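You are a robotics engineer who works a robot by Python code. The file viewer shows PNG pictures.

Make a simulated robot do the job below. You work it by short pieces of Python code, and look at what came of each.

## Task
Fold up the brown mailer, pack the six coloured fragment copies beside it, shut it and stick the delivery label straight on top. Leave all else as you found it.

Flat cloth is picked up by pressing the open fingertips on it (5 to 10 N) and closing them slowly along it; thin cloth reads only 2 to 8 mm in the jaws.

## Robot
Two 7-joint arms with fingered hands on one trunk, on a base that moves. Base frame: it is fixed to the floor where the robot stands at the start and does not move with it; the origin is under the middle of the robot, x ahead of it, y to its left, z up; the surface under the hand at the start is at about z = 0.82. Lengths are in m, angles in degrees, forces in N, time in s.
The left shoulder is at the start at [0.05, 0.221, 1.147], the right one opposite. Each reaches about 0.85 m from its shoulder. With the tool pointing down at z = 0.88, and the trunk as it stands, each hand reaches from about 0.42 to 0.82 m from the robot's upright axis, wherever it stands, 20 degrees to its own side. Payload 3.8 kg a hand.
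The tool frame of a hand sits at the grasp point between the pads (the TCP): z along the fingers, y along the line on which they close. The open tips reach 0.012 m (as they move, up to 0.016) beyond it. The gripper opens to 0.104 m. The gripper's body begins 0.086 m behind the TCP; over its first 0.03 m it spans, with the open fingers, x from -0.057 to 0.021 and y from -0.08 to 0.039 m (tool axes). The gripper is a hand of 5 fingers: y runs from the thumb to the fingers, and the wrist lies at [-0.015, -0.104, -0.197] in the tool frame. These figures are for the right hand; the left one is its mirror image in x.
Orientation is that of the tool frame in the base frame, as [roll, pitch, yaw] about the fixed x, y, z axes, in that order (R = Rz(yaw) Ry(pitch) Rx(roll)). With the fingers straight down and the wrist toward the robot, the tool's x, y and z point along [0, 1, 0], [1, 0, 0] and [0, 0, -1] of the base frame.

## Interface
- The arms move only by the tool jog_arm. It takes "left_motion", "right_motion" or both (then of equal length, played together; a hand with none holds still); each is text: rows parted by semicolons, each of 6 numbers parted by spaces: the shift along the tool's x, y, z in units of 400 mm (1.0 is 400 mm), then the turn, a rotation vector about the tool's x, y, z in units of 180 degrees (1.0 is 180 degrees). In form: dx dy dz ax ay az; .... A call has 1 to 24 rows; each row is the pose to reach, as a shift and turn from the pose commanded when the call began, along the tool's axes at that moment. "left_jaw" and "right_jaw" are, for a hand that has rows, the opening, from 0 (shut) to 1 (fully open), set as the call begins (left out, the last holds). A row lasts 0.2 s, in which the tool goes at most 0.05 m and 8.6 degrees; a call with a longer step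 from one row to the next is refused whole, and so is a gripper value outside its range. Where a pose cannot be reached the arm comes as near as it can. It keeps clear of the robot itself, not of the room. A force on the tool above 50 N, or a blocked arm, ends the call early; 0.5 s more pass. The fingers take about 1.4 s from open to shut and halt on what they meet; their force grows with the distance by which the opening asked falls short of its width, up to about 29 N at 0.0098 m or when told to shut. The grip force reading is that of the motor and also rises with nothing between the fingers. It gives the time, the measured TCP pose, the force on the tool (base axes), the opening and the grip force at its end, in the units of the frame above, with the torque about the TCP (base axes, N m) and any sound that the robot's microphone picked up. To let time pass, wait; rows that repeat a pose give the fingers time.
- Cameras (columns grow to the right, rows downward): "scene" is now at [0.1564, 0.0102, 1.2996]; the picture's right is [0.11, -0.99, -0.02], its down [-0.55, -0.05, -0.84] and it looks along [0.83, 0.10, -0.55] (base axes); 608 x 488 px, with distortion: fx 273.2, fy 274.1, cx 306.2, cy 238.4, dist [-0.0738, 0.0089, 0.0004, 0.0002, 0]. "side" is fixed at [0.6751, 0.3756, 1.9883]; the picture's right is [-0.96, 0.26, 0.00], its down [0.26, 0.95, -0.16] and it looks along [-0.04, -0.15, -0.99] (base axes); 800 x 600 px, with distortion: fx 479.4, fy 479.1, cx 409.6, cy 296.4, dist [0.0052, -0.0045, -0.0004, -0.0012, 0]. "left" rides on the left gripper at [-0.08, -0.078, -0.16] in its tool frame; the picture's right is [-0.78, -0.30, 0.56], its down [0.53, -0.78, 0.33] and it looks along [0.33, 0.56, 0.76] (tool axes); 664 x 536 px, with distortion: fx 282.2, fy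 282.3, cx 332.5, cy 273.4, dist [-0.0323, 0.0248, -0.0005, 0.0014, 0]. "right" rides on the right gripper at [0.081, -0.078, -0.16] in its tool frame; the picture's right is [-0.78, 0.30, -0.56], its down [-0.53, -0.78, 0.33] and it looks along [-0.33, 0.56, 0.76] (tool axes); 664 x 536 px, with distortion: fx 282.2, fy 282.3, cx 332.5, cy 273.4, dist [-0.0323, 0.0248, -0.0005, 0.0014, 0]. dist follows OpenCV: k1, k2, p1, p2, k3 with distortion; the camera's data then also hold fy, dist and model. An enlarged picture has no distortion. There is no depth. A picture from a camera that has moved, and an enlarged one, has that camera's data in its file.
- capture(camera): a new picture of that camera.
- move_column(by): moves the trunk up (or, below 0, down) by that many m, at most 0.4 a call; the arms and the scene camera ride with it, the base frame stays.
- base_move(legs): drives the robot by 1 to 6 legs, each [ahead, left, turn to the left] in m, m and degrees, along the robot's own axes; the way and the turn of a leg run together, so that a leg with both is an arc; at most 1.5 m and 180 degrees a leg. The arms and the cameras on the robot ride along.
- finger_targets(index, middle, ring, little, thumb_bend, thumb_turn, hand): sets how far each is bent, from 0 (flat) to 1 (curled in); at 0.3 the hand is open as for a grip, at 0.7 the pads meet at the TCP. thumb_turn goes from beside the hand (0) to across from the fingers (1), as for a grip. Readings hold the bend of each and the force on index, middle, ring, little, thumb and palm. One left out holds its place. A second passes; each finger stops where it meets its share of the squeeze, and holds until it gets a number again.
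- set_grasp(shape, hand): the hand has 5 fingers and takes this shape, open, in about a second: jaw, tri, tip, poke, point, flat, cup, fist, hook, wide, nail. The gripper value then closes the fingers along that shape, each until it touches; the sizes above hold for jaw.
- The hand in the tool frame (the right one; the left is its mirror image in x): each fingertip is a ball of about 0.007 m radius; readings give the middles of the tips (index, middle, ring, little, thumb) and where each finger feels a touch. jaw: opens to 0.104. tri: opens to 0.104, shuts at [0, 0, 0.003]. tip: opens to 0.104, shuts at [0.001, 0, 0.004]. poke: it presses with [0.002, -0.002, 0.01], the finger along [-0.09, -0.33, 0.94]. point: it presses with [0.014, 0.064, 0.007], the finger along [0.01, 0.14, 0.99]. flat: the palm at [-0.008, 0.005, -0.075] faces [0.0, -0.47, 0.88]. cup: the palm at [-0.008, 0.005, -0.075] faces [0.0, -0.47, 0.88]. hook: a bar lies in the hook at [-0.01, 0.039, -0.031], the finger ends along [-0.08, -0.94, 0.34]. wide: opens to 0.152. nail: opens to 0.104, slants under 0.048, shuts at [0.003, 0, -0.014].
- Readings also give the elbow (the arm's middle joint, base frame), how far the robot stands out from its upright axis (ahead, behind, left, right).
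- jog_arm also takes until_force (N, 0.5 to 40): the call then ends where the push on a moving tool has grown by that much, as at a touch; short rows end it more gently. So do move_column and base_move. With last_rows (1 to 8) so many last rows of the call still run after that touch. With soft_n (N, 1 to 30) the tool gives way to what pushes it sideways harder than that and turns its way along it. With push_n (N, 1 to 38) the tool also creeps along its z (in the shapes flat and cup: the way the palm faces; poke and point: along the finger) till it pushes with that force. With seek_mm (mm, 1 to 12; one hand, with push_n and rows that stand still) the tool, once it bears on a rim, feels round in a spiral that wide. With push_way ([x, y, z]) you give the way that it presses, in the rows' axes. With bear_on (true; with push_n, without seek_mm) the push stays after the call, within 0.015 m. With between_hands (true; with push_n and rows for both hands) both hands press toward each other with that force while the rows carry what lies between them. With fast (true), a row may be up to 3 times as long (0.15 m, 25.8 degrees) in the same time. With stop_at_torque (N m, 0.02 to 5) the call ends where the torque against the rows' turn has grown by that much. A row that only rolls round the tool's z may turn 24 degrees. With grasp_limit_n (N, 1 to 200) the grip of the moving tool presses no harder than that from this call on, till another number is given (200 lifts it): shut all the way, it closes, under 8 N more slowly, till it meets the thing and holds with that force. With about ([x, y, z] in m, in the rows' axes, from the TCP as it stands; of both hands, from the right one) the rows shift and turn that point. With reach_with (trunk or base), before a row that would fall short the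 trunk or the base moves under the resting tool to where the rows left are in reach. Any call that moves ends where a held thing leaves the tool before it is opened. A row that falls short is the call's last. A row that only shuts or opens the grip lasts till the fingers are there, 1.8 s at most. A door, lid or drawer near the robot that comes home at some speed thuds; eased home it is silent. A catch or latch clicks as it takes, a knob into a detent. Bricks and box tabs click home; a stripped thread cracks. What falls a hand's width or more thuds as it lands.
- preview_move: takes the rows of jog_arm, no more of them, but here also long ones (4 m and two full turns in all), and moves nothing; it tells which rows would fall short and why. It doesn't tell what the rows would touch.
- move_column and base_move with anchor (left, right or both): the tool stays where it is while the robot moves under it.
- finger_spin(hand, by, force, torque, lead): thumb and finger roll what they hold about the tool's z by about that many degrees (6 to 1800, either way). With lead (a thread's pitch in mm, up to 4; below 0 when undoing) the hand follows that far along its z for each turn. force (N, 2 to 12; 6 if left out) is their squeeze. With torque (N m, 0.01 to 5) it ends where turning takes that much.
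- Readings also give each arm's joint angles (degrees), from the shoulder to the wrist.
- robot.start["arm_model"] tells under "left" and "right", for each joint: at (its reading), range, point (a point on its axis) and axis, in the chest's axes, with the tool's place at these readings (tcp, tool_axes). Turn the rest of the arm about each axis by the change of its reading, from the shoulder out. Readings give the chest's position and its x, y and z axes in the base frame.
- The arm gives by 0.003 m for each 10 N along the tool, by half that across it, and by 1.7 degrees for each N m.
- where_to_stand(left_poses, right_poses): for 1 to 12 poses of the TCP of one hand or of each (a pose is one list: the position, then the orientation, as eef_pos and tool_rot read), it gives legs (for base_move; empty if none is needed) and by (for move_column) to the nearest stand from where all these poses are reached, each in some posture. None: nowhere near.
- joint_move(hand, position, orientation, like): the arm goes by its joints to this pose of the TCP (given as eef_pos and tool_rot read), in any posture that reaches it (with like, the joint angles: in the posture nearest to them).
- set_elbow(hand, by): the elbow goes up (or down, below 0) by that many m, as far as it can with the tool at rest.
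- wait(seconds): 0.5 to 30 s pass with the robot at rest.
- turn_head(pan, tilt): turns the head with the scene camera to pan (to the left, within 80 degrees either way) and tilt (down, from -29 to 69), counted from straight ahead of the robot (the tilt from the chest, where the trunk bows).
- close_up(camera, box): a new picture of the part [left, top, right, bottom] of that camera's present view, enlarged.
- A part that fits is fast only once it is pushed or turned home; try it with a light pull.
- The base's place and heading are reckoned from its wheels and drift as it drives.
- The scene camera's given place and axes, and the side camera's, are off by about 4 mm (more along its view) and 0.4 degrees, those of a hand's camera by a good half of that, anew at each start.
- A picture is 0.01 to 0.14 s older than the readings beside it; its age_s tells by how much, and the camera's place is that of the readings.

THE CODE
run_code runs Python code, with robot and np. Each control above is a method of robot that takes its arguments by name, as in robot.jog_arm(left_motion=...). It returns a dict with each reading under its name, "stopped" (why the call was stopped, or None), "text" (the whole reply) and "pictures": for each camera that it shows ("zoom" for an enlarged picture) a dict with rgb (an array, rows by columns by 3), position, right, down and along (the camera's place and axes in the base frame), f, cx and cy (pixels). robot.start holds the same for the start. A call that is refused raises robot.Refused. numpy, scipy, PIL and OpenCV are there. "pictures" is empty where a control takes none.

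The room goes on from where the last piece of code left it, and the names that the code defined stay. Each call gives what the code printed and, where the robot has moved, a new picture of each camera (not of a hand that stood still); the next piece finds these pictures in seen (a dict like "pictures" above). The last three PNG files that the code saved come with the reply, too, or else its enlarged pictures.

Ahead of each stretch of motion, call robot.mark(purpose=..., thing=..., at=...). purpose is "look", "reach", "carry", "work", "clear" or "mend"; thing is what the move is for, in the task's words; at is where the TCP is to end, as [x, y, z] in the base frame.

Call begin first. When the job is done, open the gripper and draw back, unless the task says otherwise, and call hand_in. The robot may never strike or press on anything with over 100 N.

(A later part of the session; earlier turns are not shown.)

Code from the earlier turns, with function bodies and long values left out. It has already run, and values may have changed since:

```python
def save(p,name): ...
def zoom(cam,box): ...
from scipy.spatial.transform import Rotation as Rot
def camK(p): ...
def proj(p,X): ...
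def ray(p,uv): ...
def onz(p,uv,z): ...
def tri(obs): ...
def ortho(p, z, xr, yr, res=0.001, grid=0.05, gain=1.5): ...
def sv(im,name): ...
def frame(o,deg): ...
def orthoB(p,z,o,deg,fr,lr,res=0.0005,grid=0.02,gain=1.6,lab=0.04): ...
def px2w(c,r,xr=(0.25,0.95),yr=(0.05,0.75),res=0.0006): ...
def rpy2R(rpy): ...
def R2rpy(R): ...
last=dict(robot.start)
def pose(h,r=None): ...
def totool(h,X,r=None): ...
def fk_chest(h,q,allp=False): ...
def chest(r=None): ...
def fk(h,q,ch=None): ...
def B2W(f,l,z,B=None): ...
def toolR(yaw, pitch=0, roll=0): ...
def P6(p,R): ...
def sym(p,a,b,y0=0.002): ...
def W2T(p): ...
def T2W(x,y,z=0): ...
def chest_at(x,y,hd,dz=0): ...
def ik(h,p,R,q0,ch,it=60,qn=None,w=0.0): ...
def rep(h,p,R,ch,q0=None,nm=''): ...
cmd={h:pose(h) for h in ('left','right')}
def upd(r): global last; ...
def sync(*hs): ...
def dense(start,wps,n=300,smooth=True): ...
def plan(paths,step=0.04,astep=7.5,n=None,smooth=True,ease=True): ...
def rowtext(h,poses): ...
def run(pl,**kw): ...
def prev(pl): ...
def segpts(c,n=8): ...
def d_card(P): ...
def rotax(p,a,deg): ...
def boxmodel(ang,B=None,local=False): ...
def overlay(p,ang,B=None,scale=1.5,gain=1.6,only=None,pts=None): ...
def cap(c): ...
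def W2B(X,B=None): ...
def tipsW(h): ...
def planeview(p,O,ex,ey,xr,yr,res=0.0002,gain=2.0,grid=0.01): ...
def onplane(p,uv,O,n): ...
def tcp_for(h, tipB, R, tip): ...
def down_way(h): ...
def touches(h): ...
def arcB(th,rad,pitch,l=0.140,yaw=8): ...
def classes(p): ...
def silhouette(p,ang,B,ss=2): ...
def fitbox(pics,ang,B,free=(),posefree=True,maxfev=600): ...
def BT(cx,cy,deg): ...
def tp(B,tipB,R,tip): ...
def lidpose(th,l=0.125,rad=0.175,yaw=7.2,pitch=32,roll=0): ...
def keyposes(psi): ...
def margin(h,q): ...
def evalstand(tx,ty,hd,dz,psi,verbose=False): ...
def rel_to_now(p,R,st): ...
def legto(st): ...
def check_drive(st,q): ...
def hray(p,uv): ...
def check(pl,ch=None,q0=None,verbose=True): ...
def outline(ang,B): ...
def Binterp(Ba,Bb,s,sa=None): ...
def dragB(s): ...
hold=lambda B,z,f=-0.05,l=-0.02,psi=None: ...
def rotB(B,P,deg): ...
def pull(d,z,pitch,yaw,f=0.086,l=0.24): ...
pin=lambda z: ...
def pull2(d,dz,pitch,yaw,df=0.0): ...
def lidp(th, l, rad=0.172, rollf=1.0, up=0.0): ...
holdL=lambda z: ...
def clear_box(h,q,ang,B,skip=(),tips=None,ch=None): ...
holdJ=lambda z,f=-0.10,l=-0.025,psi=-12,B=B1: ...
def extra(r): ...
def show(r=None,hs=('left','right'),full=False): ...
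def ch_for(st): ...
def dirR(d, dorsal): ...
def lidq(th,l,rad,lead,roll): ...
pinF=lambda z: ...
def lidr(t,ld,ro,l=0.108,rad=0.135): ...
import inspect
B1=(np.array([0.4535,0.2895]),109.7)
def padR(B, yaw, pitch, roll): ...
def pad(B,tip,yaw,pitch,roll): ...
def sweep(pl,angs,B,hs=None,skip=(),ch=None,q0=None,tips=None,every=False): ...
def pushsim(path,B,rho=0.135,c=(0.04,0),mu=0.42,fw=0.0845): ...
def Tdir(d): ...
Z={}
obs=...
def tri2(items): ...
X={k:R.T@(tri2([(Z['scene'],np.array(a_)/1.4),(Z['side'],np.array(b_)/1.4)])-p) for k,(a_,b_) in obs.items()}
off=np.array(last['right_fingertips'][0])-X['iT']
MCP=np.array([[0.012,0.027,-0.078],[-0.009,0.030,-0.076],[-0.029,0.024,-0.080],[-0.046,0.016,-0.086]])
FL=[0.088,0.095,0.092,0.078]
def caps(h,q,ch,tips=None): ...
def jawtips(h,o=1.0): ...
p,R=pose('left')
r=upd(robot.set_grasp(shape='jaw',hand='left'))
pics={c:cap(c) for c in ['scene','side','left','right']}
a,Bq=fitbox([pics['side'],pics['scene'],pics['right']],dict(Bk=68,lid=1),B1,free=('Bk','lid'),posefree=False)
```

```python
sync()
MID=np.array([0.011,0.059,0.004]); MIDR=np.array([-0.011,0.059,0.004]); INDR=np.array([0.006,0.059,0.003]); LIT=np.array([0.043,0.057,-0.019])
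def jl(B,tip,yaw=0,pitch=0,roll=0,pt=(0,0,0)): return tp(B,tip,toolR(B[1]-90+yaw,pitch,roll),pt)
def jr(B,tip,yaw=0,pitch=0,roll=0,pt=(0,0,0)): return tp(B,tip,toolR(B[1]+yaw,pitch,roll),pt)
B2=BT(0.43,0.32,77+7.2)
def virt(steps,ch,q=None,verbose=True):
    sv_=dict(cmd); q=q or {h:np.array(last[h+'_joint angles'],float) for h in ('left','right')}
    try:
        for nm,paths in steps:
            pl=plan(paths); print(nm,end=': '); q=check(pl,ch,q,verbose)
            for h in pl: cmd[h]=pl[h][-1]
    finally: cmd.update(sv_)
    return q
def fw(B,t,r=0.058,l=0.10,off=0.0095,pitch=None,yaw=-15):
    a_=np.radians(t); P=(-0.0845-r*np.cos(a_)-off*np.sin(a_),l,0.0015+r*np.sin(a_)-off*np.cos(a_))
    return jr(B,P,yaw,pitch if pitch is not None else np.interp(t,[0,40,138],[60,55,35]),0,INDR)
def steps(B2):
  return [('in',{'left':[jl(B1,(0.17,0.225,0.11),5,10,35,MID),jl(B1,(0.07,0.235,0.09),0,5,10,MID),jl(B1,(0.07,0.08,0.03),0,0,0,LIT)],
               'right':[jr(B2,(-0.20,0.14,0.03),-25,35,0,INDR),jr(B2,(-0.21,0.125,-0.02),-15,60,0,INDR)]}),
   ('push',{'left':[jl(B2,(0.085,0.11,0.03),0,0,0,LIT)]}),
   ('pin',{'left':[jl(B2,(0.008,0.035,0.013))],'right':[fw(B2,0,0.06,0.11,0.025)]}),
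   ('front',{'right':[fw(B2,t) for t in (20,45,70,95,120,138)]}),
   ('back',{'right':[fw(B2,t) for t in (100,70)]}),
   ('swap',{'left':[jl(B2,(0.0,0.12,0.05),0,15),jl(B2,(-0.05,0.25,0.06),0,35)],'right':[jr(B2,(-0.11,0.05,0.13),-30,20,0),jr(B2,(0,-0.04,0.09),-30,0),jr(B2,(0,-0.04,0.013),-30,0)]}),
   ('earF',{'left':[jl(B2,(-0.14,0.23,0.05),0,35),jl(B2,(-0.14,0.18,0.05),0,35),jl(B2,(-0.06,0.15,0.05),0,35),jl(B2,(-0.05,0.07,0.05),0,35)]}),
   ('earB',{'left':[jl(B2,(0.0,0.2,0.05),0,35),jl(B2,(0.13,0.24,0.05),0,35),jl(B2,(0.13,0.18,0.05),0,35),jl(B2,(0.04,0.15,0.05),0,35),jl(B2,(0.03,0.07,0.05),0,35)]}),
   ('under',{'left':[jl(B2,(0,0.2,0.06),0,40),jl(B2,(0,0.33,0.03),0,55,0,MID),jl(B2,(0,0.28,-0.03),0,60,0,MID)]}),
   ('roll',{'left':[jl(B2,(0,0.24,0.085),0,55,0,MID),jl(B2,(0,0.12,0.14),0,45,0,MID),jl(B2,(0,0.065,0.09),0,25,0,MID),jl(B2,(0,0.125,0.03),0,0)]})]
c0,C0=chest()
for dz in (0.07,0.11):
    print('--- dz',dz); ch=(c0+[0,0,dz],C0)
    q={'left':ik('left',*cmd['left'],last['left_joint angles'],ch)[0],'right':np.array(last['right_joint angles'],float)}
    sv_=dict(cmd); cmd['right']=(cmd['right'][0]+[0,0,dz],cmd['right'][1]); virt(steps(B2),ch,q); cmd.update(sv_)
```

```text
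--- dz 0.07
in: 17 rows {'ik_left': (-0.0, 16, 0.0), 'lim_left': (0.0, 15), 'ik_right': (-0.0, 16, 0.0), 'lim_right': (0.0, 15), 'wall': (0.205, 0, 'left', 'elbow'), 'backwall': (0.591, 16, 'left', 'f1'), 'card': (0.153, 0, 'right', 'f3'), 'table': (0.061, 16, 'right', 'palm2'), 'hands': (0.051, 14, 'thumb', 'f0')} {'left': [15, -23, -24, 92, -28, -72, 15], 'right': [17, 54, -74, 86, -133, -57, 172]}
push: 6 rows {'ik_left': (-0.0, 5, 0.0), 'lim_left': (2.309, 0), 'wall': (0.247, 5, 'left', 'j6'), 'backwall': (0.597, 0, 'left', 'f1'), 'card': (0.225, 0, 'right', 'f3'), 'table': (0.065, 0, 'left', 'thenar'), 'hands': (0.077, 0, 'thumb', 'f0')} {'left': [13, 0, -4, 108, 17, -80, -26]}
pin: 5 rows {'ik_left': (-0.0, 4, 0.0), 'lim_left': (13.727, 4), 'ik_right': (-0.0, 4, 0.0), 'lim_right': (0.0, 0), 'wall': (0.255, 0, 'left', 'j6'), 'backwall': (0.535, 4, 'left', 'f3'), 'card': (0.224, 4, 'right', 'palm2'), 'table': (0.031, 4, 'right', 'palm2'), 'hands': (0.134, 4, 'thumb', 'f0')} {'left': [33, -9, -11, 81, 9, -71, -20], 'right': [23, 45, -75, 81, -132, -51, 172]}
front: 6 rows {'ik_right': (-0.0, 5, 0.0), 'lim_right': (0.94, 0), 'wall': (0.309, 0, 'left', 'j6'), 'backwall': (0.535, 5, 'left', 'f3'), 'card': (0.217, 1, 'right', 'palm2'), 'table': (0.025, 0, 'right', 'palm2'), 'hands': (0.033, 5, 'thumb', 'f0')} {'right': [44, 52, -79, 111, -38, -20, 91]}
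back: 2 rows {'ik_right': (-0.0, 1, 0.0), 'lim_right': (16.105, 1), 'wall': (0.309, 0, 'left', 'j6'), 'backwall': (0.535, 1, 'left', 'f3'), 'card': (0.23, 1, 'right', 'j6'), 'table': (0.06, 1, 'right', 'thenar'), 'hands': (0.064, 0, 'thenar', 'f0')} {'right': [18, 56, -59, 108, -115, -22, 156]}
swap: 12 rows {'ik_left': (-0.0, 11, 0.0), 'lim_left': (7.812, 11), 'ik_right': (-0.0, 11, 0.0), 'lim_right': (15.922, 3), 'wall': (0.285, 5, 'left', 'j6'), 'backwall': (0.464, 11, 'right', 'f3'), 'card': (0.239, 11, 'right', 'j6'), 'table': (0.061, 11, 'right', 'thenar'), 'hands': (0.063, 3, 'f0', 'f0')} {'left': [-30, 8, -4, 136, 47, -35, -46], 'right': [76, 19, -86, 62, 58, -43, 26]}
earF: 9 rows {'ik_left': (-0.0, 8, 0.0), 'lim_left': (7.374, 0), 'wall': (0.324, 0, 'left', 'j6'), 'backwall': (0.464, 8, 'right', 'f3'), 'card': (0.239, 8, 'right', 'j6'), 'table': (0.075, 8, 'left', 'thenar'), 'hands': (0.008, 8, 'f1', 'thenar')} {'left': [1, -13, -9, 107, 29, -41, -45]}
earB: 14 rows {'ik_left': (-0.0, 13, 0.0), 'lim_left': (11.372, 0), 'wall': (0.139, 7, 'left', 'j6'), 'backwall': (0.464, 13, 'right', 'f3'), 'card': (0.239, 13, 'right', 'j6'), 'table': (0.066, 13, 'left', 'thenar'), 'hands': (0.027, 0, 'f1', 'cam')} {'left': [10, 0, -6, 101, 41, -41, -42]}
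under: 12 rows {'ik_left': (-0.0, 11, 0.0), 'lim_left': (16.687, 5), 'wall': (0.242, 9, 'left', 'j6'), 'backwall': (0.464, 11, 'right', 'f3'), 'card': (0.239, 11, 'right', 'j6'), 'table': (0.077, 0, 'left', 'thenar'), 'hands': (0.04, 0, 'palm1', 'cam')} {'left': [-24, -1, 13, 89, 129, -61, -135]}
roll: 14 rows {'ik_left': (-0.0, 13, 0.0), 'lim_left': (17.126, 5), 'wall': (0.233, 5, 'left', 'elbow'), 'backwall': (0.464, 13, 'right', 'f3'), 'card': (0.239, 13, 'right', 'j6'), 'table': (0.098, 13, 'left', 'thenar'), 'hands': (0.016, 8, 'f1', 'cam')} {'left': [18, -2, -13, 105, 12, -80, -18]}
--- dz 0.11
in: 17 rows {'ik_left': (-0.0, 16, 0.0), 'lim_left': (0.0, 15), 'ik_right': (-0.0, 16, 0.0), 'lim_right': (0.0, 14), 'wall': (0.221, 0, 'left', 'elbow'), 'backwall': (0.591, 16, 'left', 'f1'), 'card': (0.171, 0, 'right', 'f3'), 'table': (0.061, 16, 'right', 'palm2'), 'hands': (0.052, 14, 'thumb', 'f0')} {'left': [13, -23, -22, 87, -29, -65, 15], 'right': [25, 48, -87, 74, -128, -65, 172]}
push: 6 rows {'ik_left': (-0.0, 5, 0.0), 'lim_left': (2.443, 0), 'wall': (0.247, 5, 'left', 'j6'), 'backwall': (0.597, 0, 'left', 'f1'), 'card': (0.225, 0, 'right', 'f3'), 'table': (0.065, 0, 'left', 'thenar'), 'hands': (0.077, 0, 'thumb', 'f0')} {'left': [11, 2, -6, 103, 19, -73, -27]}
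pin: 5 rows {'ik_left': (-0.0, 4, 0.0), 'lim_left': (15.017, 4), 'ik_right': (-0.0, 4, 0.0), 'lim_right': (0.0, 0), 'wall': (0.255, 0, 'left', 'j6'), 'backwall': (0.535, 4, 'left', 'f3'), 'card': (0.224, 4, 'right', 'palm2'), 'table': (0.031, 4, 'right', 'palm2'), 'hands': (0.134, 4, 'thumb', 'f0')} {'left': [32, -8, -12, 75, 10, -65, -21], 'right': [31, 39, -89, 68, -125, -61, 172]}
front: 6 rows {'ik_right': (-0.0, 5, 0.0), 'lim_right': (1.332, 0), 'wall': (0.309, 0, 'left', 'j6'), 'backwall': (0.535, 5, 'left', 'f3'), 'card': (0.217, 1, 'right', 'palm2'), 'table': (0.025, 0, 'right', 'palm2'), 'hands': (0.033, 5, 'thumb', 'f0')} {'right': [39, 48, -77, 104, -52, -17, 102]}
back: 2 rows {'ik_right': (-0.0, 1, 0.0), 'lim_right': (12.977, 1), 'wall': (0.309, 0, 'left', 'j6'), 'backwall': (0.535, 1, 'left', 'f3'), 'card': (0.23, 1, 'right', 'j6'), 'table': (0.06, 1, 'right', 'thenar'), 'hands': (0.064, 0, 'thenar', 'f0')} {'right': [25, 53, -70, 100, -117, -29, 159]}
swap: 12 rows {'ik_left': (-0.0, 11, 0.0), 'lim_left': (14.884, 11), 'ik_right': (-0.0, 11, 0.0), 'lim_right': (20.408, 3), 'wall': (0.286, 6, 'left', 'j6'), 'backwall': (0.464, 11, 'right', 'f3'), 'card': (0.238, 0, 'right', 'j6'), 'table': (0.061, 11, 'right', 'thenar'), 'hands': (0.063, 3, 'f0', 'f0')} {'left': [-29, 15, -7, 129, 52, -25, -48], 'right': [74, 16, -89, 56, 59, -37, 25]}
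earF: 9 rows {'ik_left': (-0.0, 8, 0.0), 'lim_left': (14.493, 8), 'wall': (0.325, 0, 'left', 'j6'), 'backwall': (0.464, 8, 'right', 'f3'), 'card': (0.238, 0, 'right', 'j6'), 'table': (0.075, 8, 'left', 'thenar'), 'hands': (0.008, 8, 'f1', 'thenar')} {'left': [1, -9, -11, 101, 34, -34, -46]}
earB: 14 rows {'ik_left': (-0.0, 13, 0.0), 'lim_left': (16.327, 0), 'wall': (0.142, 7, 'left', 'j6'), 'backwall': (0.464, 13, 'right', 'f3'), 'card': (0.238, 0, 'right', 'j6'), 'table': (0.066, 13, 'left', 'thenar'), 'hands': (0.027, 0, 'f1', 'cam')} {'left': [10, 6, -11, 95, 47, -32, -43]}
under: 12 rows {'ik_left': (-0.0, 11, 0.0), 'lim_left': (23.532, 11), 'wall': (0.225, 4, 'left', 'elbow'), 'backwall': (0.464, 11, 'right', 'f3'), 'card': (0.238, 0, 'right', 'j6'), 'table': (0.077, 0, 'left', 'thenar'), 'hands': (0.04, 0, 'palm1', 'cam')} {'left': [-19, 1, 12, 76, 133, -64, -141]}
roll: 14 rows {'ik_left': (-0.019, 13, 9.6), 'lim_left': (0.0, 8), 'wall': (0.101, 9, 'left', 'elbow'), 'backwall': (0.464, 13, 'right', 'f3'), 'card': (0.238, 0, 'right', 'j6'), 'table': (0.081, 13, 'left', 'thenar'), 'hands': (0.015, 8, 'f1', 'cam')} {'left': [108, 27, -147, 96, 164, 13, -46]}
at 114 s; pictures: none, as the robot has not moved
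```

```python
robot.mark(purpose='clear',thing='brown mailer',at=list(map(float,pose('right')[0]+[0,0,0.07])))
r=upd(robot.move_column(by=0.07,anchor='left')); sync(); show(r)
print(last['chest position'],last['chest axes'],last['robot x, y, heading'])
pics={c:cap(c) for c in ['scene','side','left','right']}
a,Bq=fitbox([pics['side'],pics['scene'],pics['right']],dict(Bk=68,lid=0),B1,free=('Bk',),posefree=True)
print(a,Bq)
sv(overlay(pics['right'],a,Bq),'a.png'); sv(overlay(pics['side'],a,Bq),'b.png')
```

```text
t 115.4 stopped: None {}
  left [0.2323, 0.4416, 0.9068] [131.2, -70.2, 104.5] F [0.3, 0.7, 0.7] w 0.1008 ff [0.0, 0.0, 0.1, 0.0, 0.0, 0.0] q [3, 32, -40, 113, -64, -36, 18] elbT [-0.224, 0.472, 0.963]
  right [0.3132, 0.0522, 0.8855] [169.6, 0.0, 148.0] F [-0.3, 0.3, -0.2] w 0.1 ff [0.0, 0.0, 0.1, 0.0, 0.0, 0.0] q [-5, 90, -23, 128, 45, -21, 30] elbT [0.076, -0.35, 1.203]
[-0.1704, 0.0894, 1.2223] [[0.888, 0.4544, -0.0711], [-0.4555, 0.8902, 0.0001], [0.0633, 0.0323, 0.9975]] [-0.1609, 0.0923, 27.1]
{'Bk': 66.0, 'lid': 0.0} (array([0.4558, 0.2887]), 109.95)
at 116 s; pictures: scene, right, left, side, a.png, b.png
```

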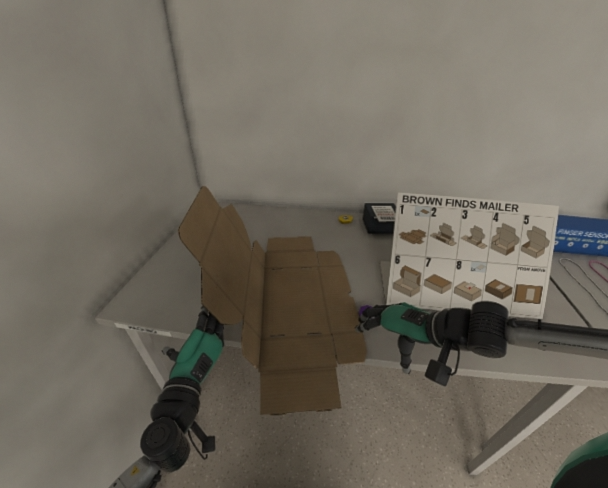

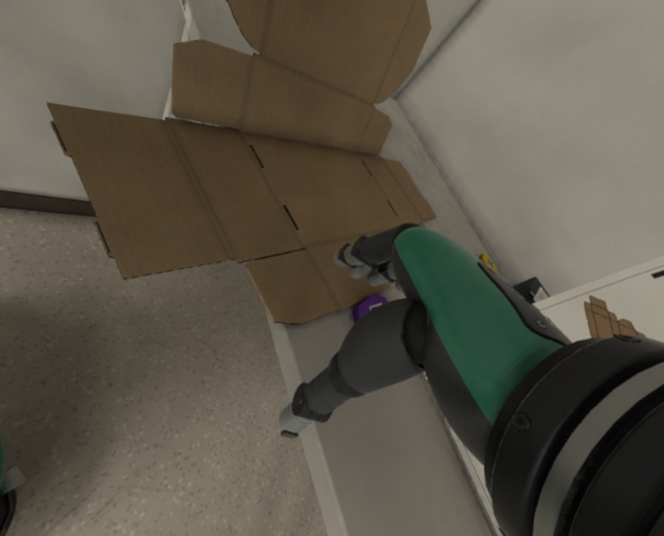

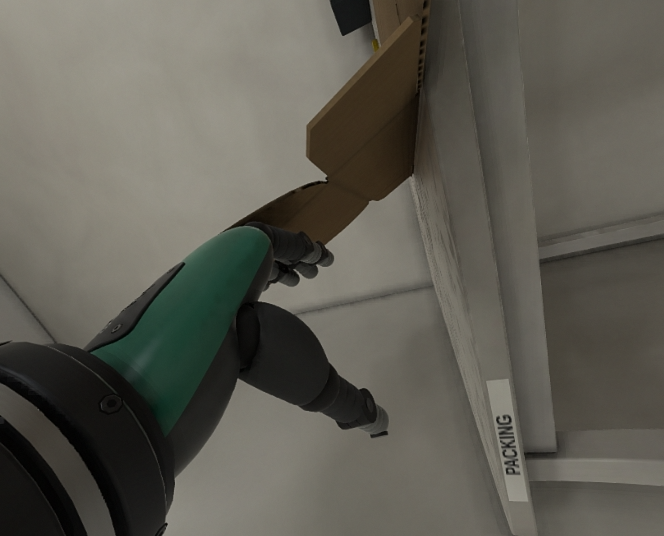

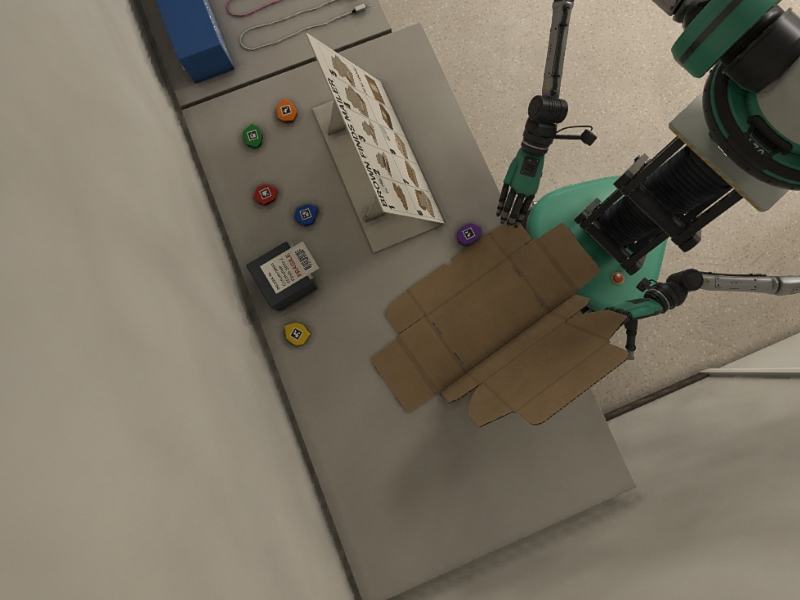

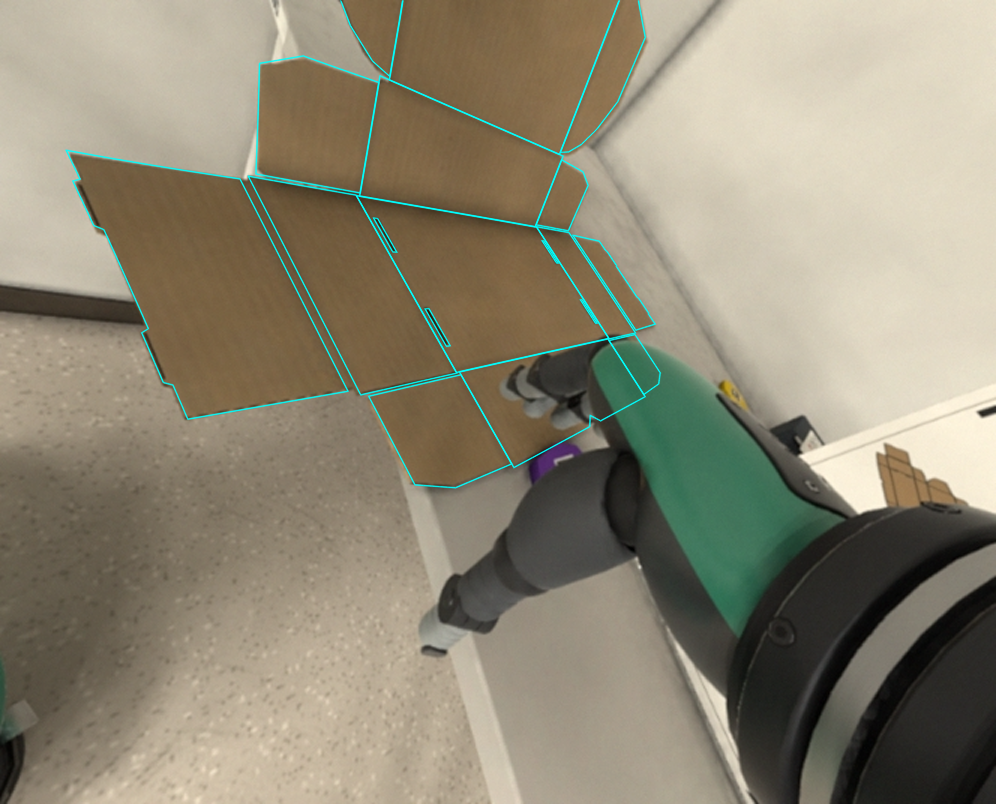

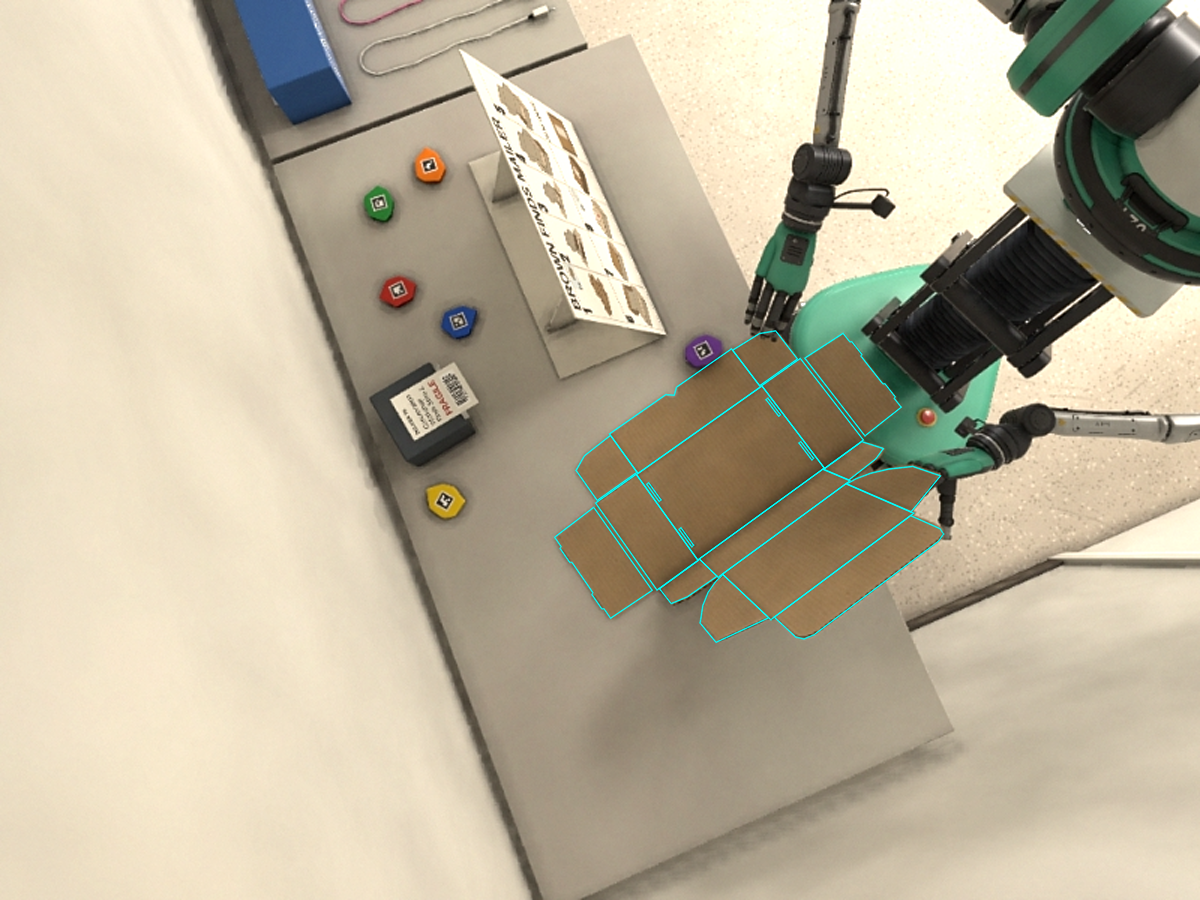

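```python
B1=(np.array([0.4548,0.289]),109.9); A1=dict(Bk=66)
# little finger path: contact with the leaning wall
zc=0.034; fc=0.0845+zc/np.tan(np.radians(66))-0.0085/np.sin(np.radians(66))
P0=B2W(fc,0.075,zc,B1); path=[P0[:2],P0[:2]+0.08*Tdir(122),P0[:2]+0.08*Tdir(122)+0.08*Tdir(108)]
for rho in (0.11,0.13,0.15):
    Bn,pb=pushsim(path,B1,rho,c=(0.046,0),fw=fc); print(rho,np.round(W2T(np.r_[Bn[0],0])[:2],3),round(Bn[1]-7.2,1),np.round(pb,3))
def at(Pw,yaw,pitch,roll,pt): R=toolR(yaw,pitch,roll); return (np.array(Pw)-R@np.array(pt),R)
for ro in (0,12):
    WL=[jl(B1,(0.185,0.205,0.105),0,10,48,MID),jl(B1,(0.11,0.232,0.095),0,8,28,MID),jl(B1,(0.035,0.17,0.055),0,5,ro+5,MID),jl(B1,(fc-0.015,0.075,zc),-3,3,ro,LIT),
        at(np.r_[path[1],P0[2]],8,3,ro,LIT),at(np.r_[path[2],P0[2]],-2,3,ro,LIT)]
    B2=BT(0.43,0.32,77+7.2)
    WR=[jr(B2,(-0.225,0.115,0.045),-22,30,0,INDR),jr(B2,(-0.225,0.125,0.0),-18,50,0,INDR)]
    pl=plan({'left':WL,'right':WR},step=0.04,astep=8)
    q=check(pl); sweep(pl,A1,B1,hs=['left'],every=True); sweep(pl,A1,B1,hs=['right']); print(prev(pl)[:300])
print(np.round(W2B(WL[3][0]+jawtips('left')@WL[3][1].T,B1),3))
```

```text
0.11 [0.429 0.314] 71.2 [0.092 0.138]
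0.13 [0.422 0.33 ] 77.3 [0.092 0.117]
0.15 [0.416 0.342] 82.3 [0.09  0.101]
21 rows {'ik_left': (-0.0, 20, 0.0), 'lim_left': (1.997, 14), 'ik_right': (-0.0, 20, 0.0), 'lim_right': (11.286, 6), 'wall': (0.206, 0, 'left', 'elbow'), 'backwall': (0.597, 15, 'left', 'f1'), 'card': (0.148, 0, 'right', 'f3'), 'table': (0.066, 15, 'left', 'thenar'), 'hands': (0.051, 8, 'cam', 'cam')} {'left': [9, 4, -4, 107, 20, -74, -23], 'right': [-28, 26, -6, 102, -36, 34, 50]}
left [(0, 0.007, 'f1', 'dL'), (1, 0.01, 'f1', 'dL'), (2, 0.012, 'f1', 'dL'), (3, 0.012, 'f1', 'dL'), (4, 0.013, 'f1', 'dL'), (5, 0.013, 'f1', 'dL'), (6, 0.014, 'f1', 'dL'), (7, 0.024, 'f2', 'dL'), (8, 0.031, 'f0', 'eBL'), (9, 0.037, 'f1', 'eBL'), (10, 0.033, 'f2', 'eBL'), (11, 0.041, 'f3', 'eBL'), (12, 0.029, 'thumb', 'iL'), (13, 0.014, 'thumb', 'iL'), (14, -0.0, 'thumb', 'oL'), (15, -0.005, 'f3', 'Bk'), (16, -0.016, 'palm2', 'dL'), (17, -0.009, 'palm1', 'dL'), (18, 0.011, 'palm1', 'dL'), (19, 0.045, 'palm1', 'dL'), (20, 0.062, 'palm1', 'dL')]
right [(20, -0.007, 'f0', 'iL'), (19, -0.005, 'f1', 'iL'), (18, 0.0, 'f1', 'iL'), (17, 0.006, 'f1', 'iL'), (16, 0.011, 'f1', 'iL')]
every row is in reach
left fingertips at the last pose, as now bent (base frame): [[0.269, 0.434, 0.832], [0.269, 0.451, 0.831], [0.271, 0.468, 0.835], [0.267, 0.483, 0.854], [0.151, 0.444, 0.826]]
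right fingertips at the last pose, as now bent (base frame): [[0.238, 0.162, 0.821], [0.254, 0.156, 0.
21 rows {'ik_left': (-0.0, 20, 0.0), 'lim_left': (1.438, 14), 'ik_right': (-0.0, 20, 0.0), 'lim_right': (11.286, 6), 'wall': (0.206, 0, 'left', 'elbow'), 'backwall': (0.597, 14, 'left', 'f1'), 'card': (0.148, 0, 'right', 'f3'), 'table': (0.057, 15, 'left', 'thenar'), 'hands': (0.04, 13, 'cam', 'palm1')} {'left': [6, 5, -10, 109, 8, -69, -21], 'right': [-28, 26, -6, 102, -36, 34, 50]}
left [(0, 0.007, 'f1', 'dL'), (1, 0.01, 'f1', 'dL'), (2, 0.012, 'f1', 'dL'), (3, 0.012, 'f1', 'dL'), (4, 0.013, 'f1', 'dL'), (5, 0.013, 'f1', 'dL'), (6, 0.013, 'f1', 'dL'), (7, 0.023, 'f2', 'dL'), (8, 0.031, 'f0', 'eBL'), (9, 0.036, 'f1', 'eBL'), (10, 0.035, 'f2', 'eBL'), (11, 0.04, 'thumb', 'iL'), (12, 0.024, 'thumb', 'iL'), (13, 0.007, 'thumb', 'iL'), (14, -0.008, 'thumb', 'oL'), (15, -0.007, 'f0', 'base'), (16, -0.009, 'f3', 'dL'), (17, -0.008, 'f0', 'eBL'), (18, 0.005, 'palm1', 'dL'), (19, 0.039, 'palm1', 'dL'), (20, 0.056, 'palm1', 'dL')]
right [(20, -0.007, 'f0', 'iL'), (19, -0.005, 'f1', 'iL'), (18, 0.0, 'f1', 'iL'), (17, 0.006, 'f1', 'iL'), (16, 0.011, 'f1', 'iL')]
every row is in reach
left fingertips at the last pose, as now bent (base frame): [[0.269, 0.44, 0.822], [0.27, 0.456, 0.825], [0.271, 0.472, 0.832], [0.267, 0.483, 0.854], [0.152, 0.451, 0.818]]
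right fingertips at the last pose, as now bent (base frame): [[0.238, 0.162, 0.821], [0.254, 0.156, 0.82
[[ 0.032  0.074  0.002]
 [ 0.049  0.073  0.005]
 [ 0.064  0.072  0.012]
 [ 0.075  0.075  0.034]
 [ 0.045  0.192 -0.001]]
at 120 s; pictures: scene, side
```

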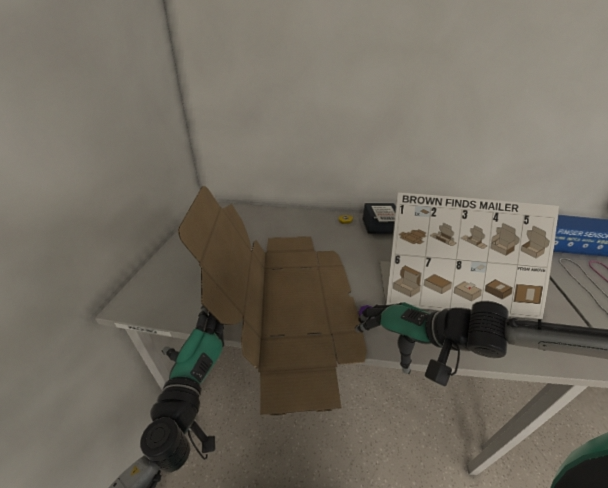

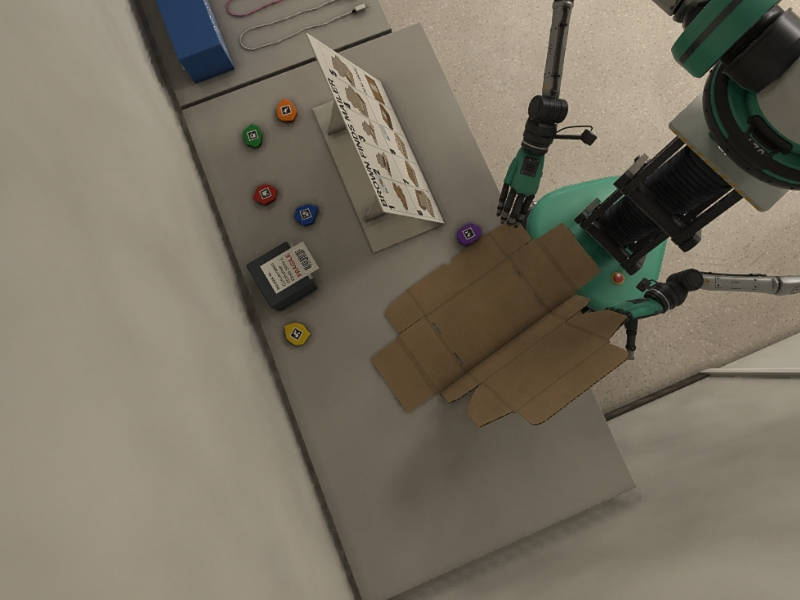

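```python
def cat(*stages):
    # stages: list of (paths, plan kwargs); returns one plan
    sv_=dict(cmd); out={}
    try:
        hs=set(h for p_,k in stages for h in p_)
        for p_,k in stages:
            pl=plan(p_,**k); n=len(next(iter(pl.values())))
            for h in hs:
                out.setdefault(h,[]).extend(pl[h] if h in pl else [cmd[h]]*n); cmd[h]=out[h][-1]
    finally: cmd.update(sv_)
    return out
pics={c:cap(c) for c in ['scene','side','right']}
a,Bq=fitbox([pics['side'],pics['scene'],pics['right']],dict(Bk=66,lid=0),B1,free=('Bk',),posefree=True); print(a,Bq)
sync()
zc=0.037; fc=0.0845+zc/np.tan(np.radians(66))-0.0085/np.sin(np.radians(66))
P0=B2W(fc,0.075,zc,B1); path=[P0[:2],P0[:2]+0.08*Tdir(121),P0[:2]+0.08*Tdir(121)+0.075*Tdir(107)]
pl=cat(({'left':[jl(B1,(0.188,0.205,0.105),0,10,48,MID),jl(B1,(0.11,0.234,0.095),0,8,26,MID),jl(B1,(0.035,0.17,0.06),0,2,3,MID),jl(B1,(fc-0.012,0.075,zc),0,-4,-6,LIT)],
         'right':[jr(B2,(-0.245,0.10,0.05),-22,32,0,INDR)]},dict(n=15,ease=False)),
       ({'left':[at(np.r_[path[1],P0[2]],10,-4,-6,LIT),at(np.r_[path[2],P0[2]],-1,-4,-6,LIT)],'right':[jr(B2,(-0.225,0.122,0.02),-18,48,0,INDR)]},dict(n=9)))
q=check(pl); sweep({h:v[:15] for h,v in pl.items()},A1,B1); pv=prev(pl); print(pv[:200])
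print(clear_box('left',q['left'],A1,B2)[:3],clear_box('right',q['right'],A1,B2)[:3])
print([round(float(np.degrees(Rot.from_matrix(a_[1].T@b_[1]).magnitude())),1) for a_,b_ in zip(pl['left'][:-1],pl['left'][1:])])
if pv.startswith('every row') and abs(a['Bk']-66)<2.5:
    robot.mark(purpose='work',thing='brown mailer',at=list(map(float,pl['left'][-1][0])))
    r=run(pl); show(r)
    pics={c:cap(c) for c in ['scene','side','left','right']}
    a,Bq=fitbox([pics['side'],pics['scene'],pics['right']],dict(Bk=66,lid=0),B2,free=('Bk',),posefree=True); print(a,Bq,W2T(np.r_[Bq[0],0]))
    sv(overlay(pics['right'],a,Bq),'a.png'); sv(overlay(pics['side'],a,Bq),'b.png')
```

```text
{'Bk': 65.8, 'lid': 0.0} (array([0.4559, 0.2886]), 109.83)
24 rows {'ik_left': (-0.0, 23, 0.0), 'lim_left': (0.0, 12), 'ik_right': (-0.0, 23, 0.0), 'lim_right': (3.699, 23), 'wall': (0.212, 0, 'left', 'elbow'), 'backwall': (0.59, 14, 'left', 'f1'), 'card': (0.148, 0, 'right', 'f3'), 'table': (0.078, 23, 'right', 'palm2'), 'hands': (0.072, 9, 'cam', 'cam')} {'left': [16, -3, 0, 103, 17, -87, -23], 'right': [-7, 64, -47, 108, -130, -33, 168]}
left [(14, 0.009, 'f1', 'base'), (0, 0.01, 'f1', 'dL'), (1, 0.011, 'f1', 'dL'), (2, 0.012, 'f1', 'dL'), (3, 0.014, 'f1', 'dL')]
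right [(14, 0.042, 'f1', 'iL'), (13, 0.044, 'f1', 'eFL'), (12, 0.045, 'f1', 'eFL'), (11, 0.046, 'f1', 'eFL'), (10, 0.048, 'f1', 'eFL')]
every row is in reach
left fingertips at the last pose, as now bent (base frame): [[0.271, 0.43, 0.84], [0.271, 0.447, 0.837], [0.273, 0.464, 0.839], [0.271, 0.481, 0.857], [0.153, 0.44, 0.848]]
right
[(-0.005, 'f3', 'Bk'), (-0.005, 'f3', 'eBL'), (-0.003, 'f3', 'eBL')] [(0.056, 'f0', 'F'), (0.059, 'f0', 'eFL'), (0.06, 'f1', 'F')]
[7.6, 7.6, 7.6, 7.6, 7.6, 6.6, 7.6, 7.6, 7.6, 7.6, 7.6, 6.1, 4.3, 3.6, 1.1, 2.3, 2.3, 2.3, 2.5, 3.0, 3.0, 3.0, 1.5]
t 129.7 stopped: None {}
  left [0.2131, 0.4389, 0.8458] [-176.5, 5.8, 88.8] F [-1.3, -0.1, 0.3] w 0.1008 ff [0.0, 0.0, 0.0, 0.0, 0.1, 0.0] q [26, 36, -32, 104, 44, -68, 8] elbT [-0.14, 0.52, 1.001]
  right [0.2299, 0.1197, 0.797] [132.4, 0.0, 156.3] F [-0.5, -0.2, -0.3] w 0.1 ff [0.0, 0.0, 0.0, 0.1, 0.0, 0.0] q [-5, 64, -49, 108, -128, -33, 167] elbT [0.039, -0.324, 1.07]
{'Bk': 51.4, 'lid': 0.0} (array([0.3882, 0.3624]), 82.33) [0.43055969 0.31088801 0.        ]
at 130 s; pictures: scene, right, left, side, a.png, b.png
```

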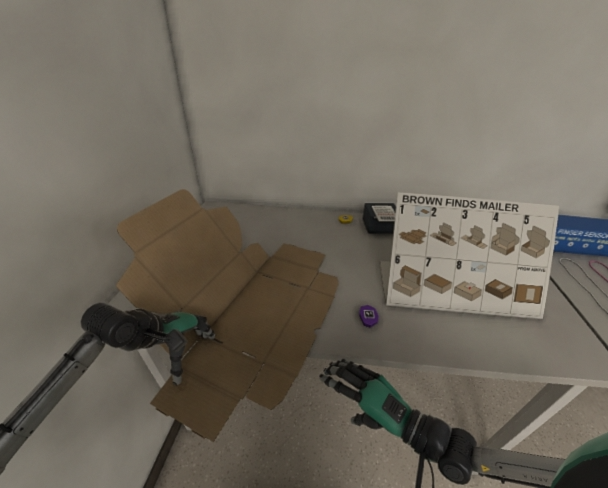

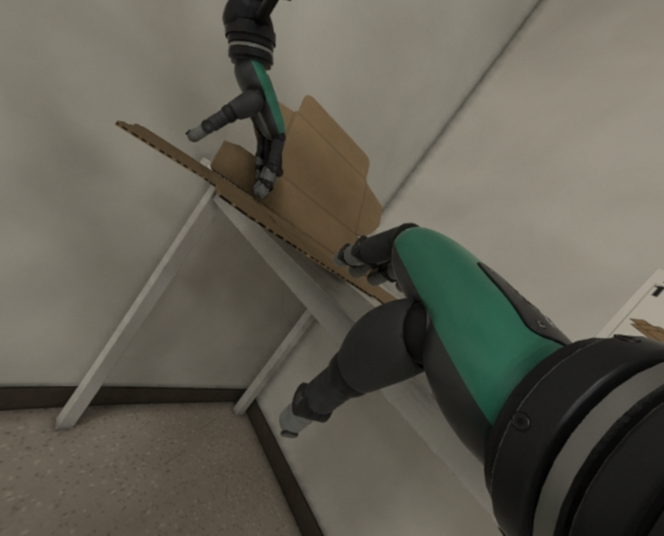

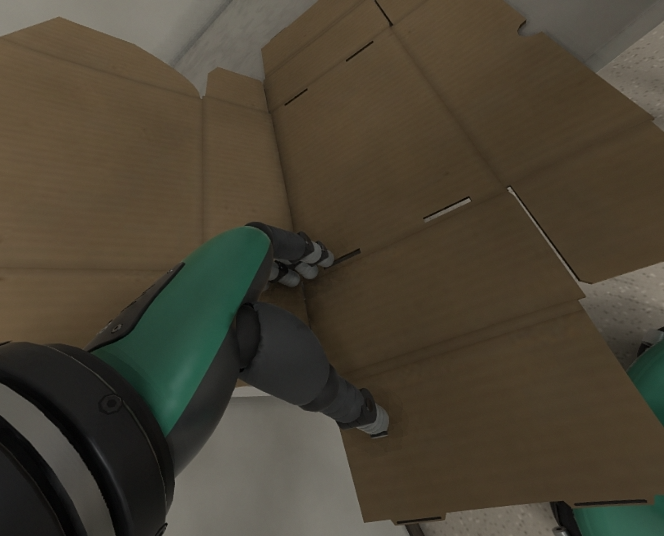

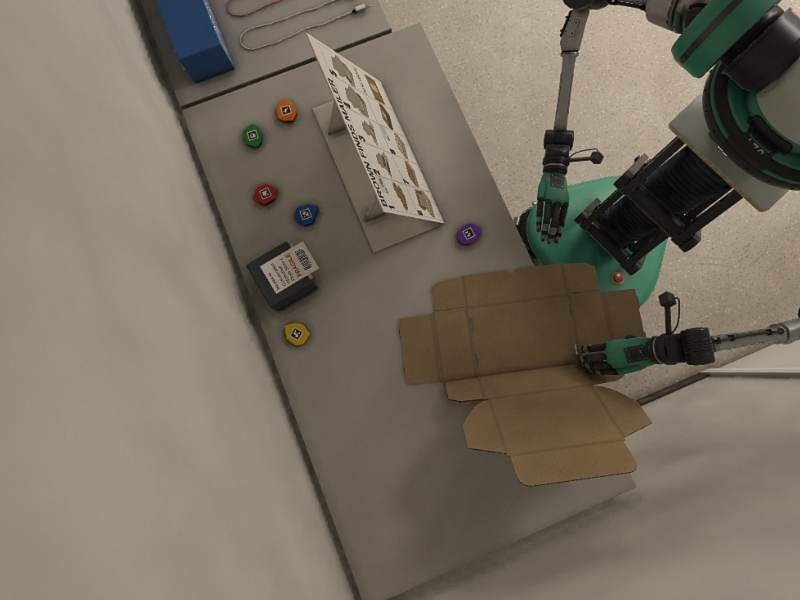

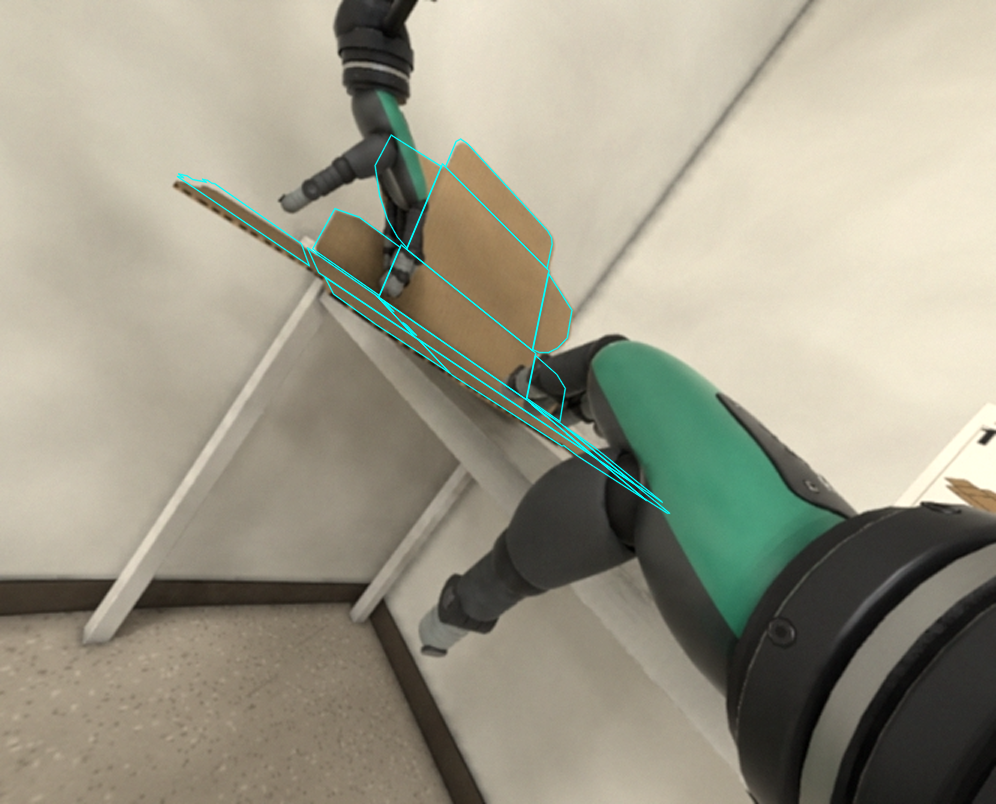

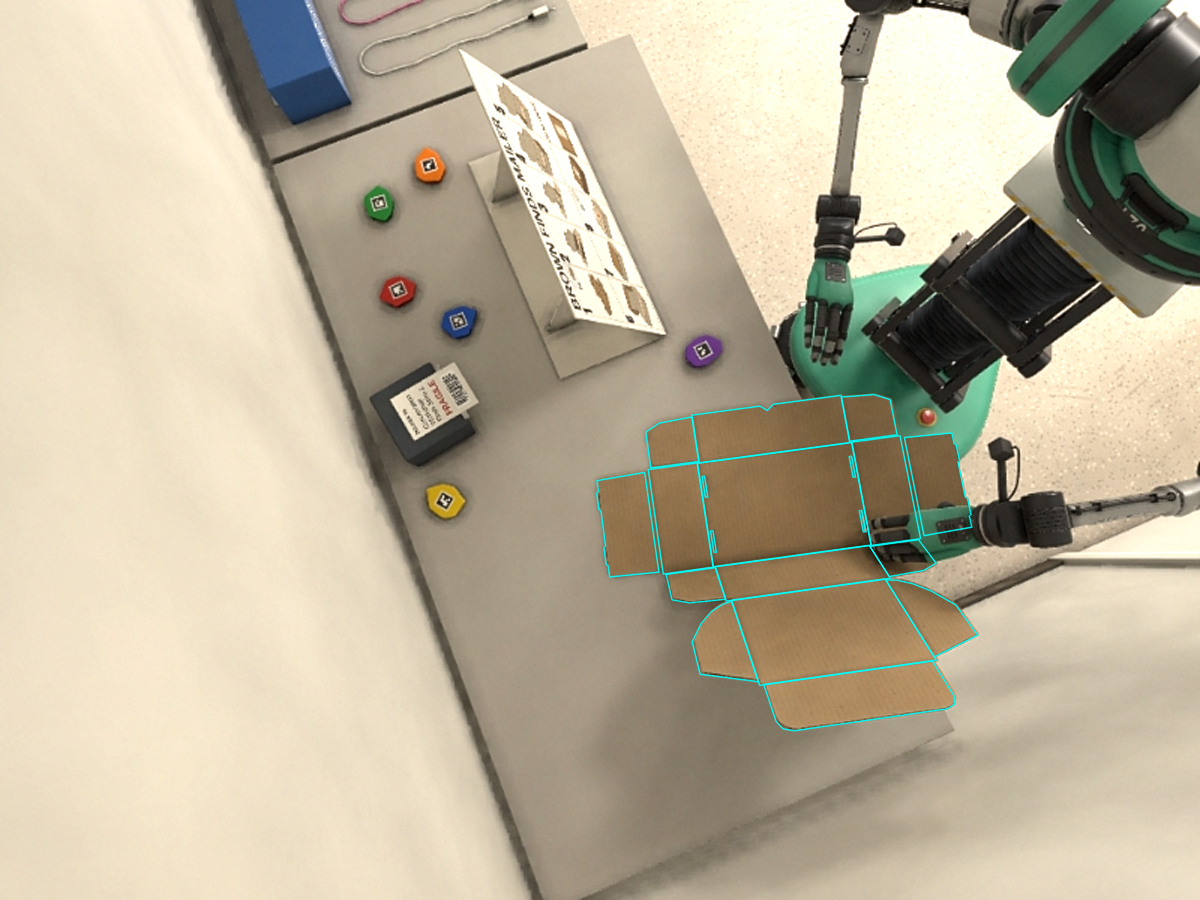

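```python
B2=Bq; print(np.round(W2B(tipsW('left'),B2),4)); print(clear_box('left',last['left_joint angles'],a,B2)[:5])
pics={c:cap(c) for c in ['scene','side','left','right']}
a,Bq=fitbox([pics['side'],pics['scene'],pics['right'],pics['left']],dict(Bk=52,lid=0),B2,free=('Bk','lid'),posefree=True); print(a,Bq)
print(last['left_touch'],last['left_finger forces'])
z=zoom('left',[220,190,380,320]); sv(overlay(z,None,gain=2.2,scale=1.2),'a.png')
z=zoom('right',[200,110,340,225]); sv(overlay(z,None,gain=2.0,scale=1.2),'b.png')
```

```text
[[0.0519 0.1239 0.0195]
 [0.0689 0.1268 0.0173]
 [0.0864 0.1268 0.0192]
 [0.1037 0.131  0.0368]
 [0.047  0.2419 0.027 ]]
[(0.001, 'f3', 'eBL'), (0.003, 'f2', 'eBL'), (0.004, 'f2', 'Bk'), (0.004, 'f3', 'Bk'), (0.005, 'f3', 'eBL')]
{'Bk': 50.6, 'lid': 0.7} (array([0.3845, 0.3574]), 81.45)
[[-0.017, 0.1051, -0.0251], None, None, None, None] [0.0, 0.0, 0.0, 0.0, 0.1, 0.0]
at 135 s; pictures: a.png, b.png
```

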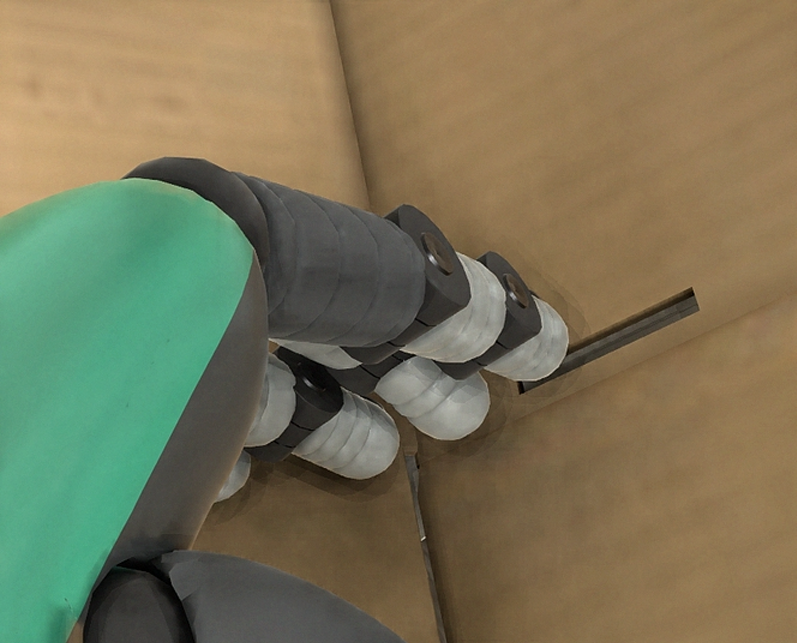

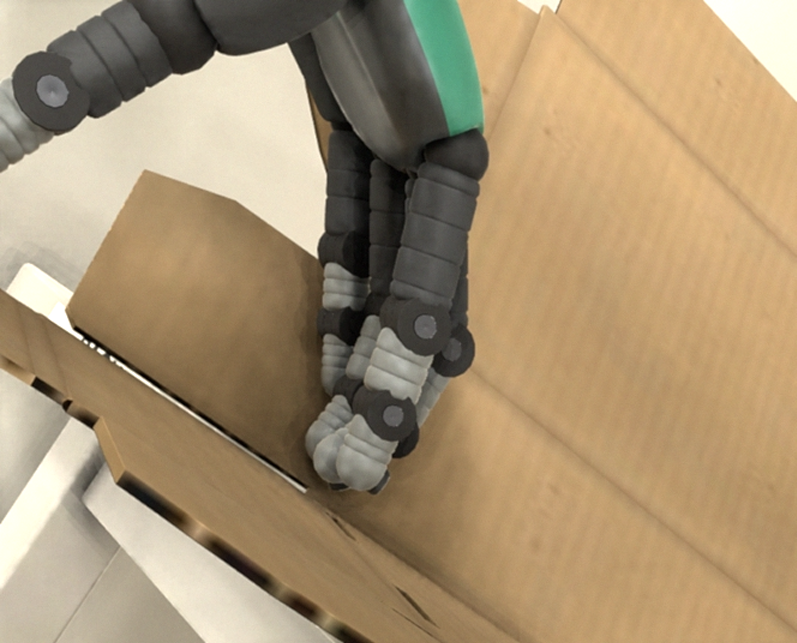

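```python
sv(overlay(pics['left'],a,Bq,scale=1.6),'a.png'); sv(overlay(pics['left'],a,B2,scale=1.6),'b.png')
for sel in (['left'],['side'],['scene'],['right']):
    print(sel,fitbox([pics[c] for c in sel],dict(Bk=51,lid=0,oL=-1),Bq,free=('Bk',),posefree=True))
```

```text
['left'] ({'Bk': 51.9, 'lid': 0.0, 'oL': -1.0}, (array([0.3839, 0.3574]), 81.51))
['side'] ({'Bk': 50.6, 'lid': 0.0, 'oL': -1.0}, (array([0.3858, 0.3604]), 82.36))
['scene'] ({'Bk': 49.9, 'lid': 0.0, 'oL': -1.0}, (array([0.3919, 0.3669]), 82.13))
['right'] ({'Bk': 50.0, 'lid': 0.0, 'oL': -1.0}, (array([0.3891, 0.346 ]), 83.26))
at 135 s; pictures: a.png, b.png
```

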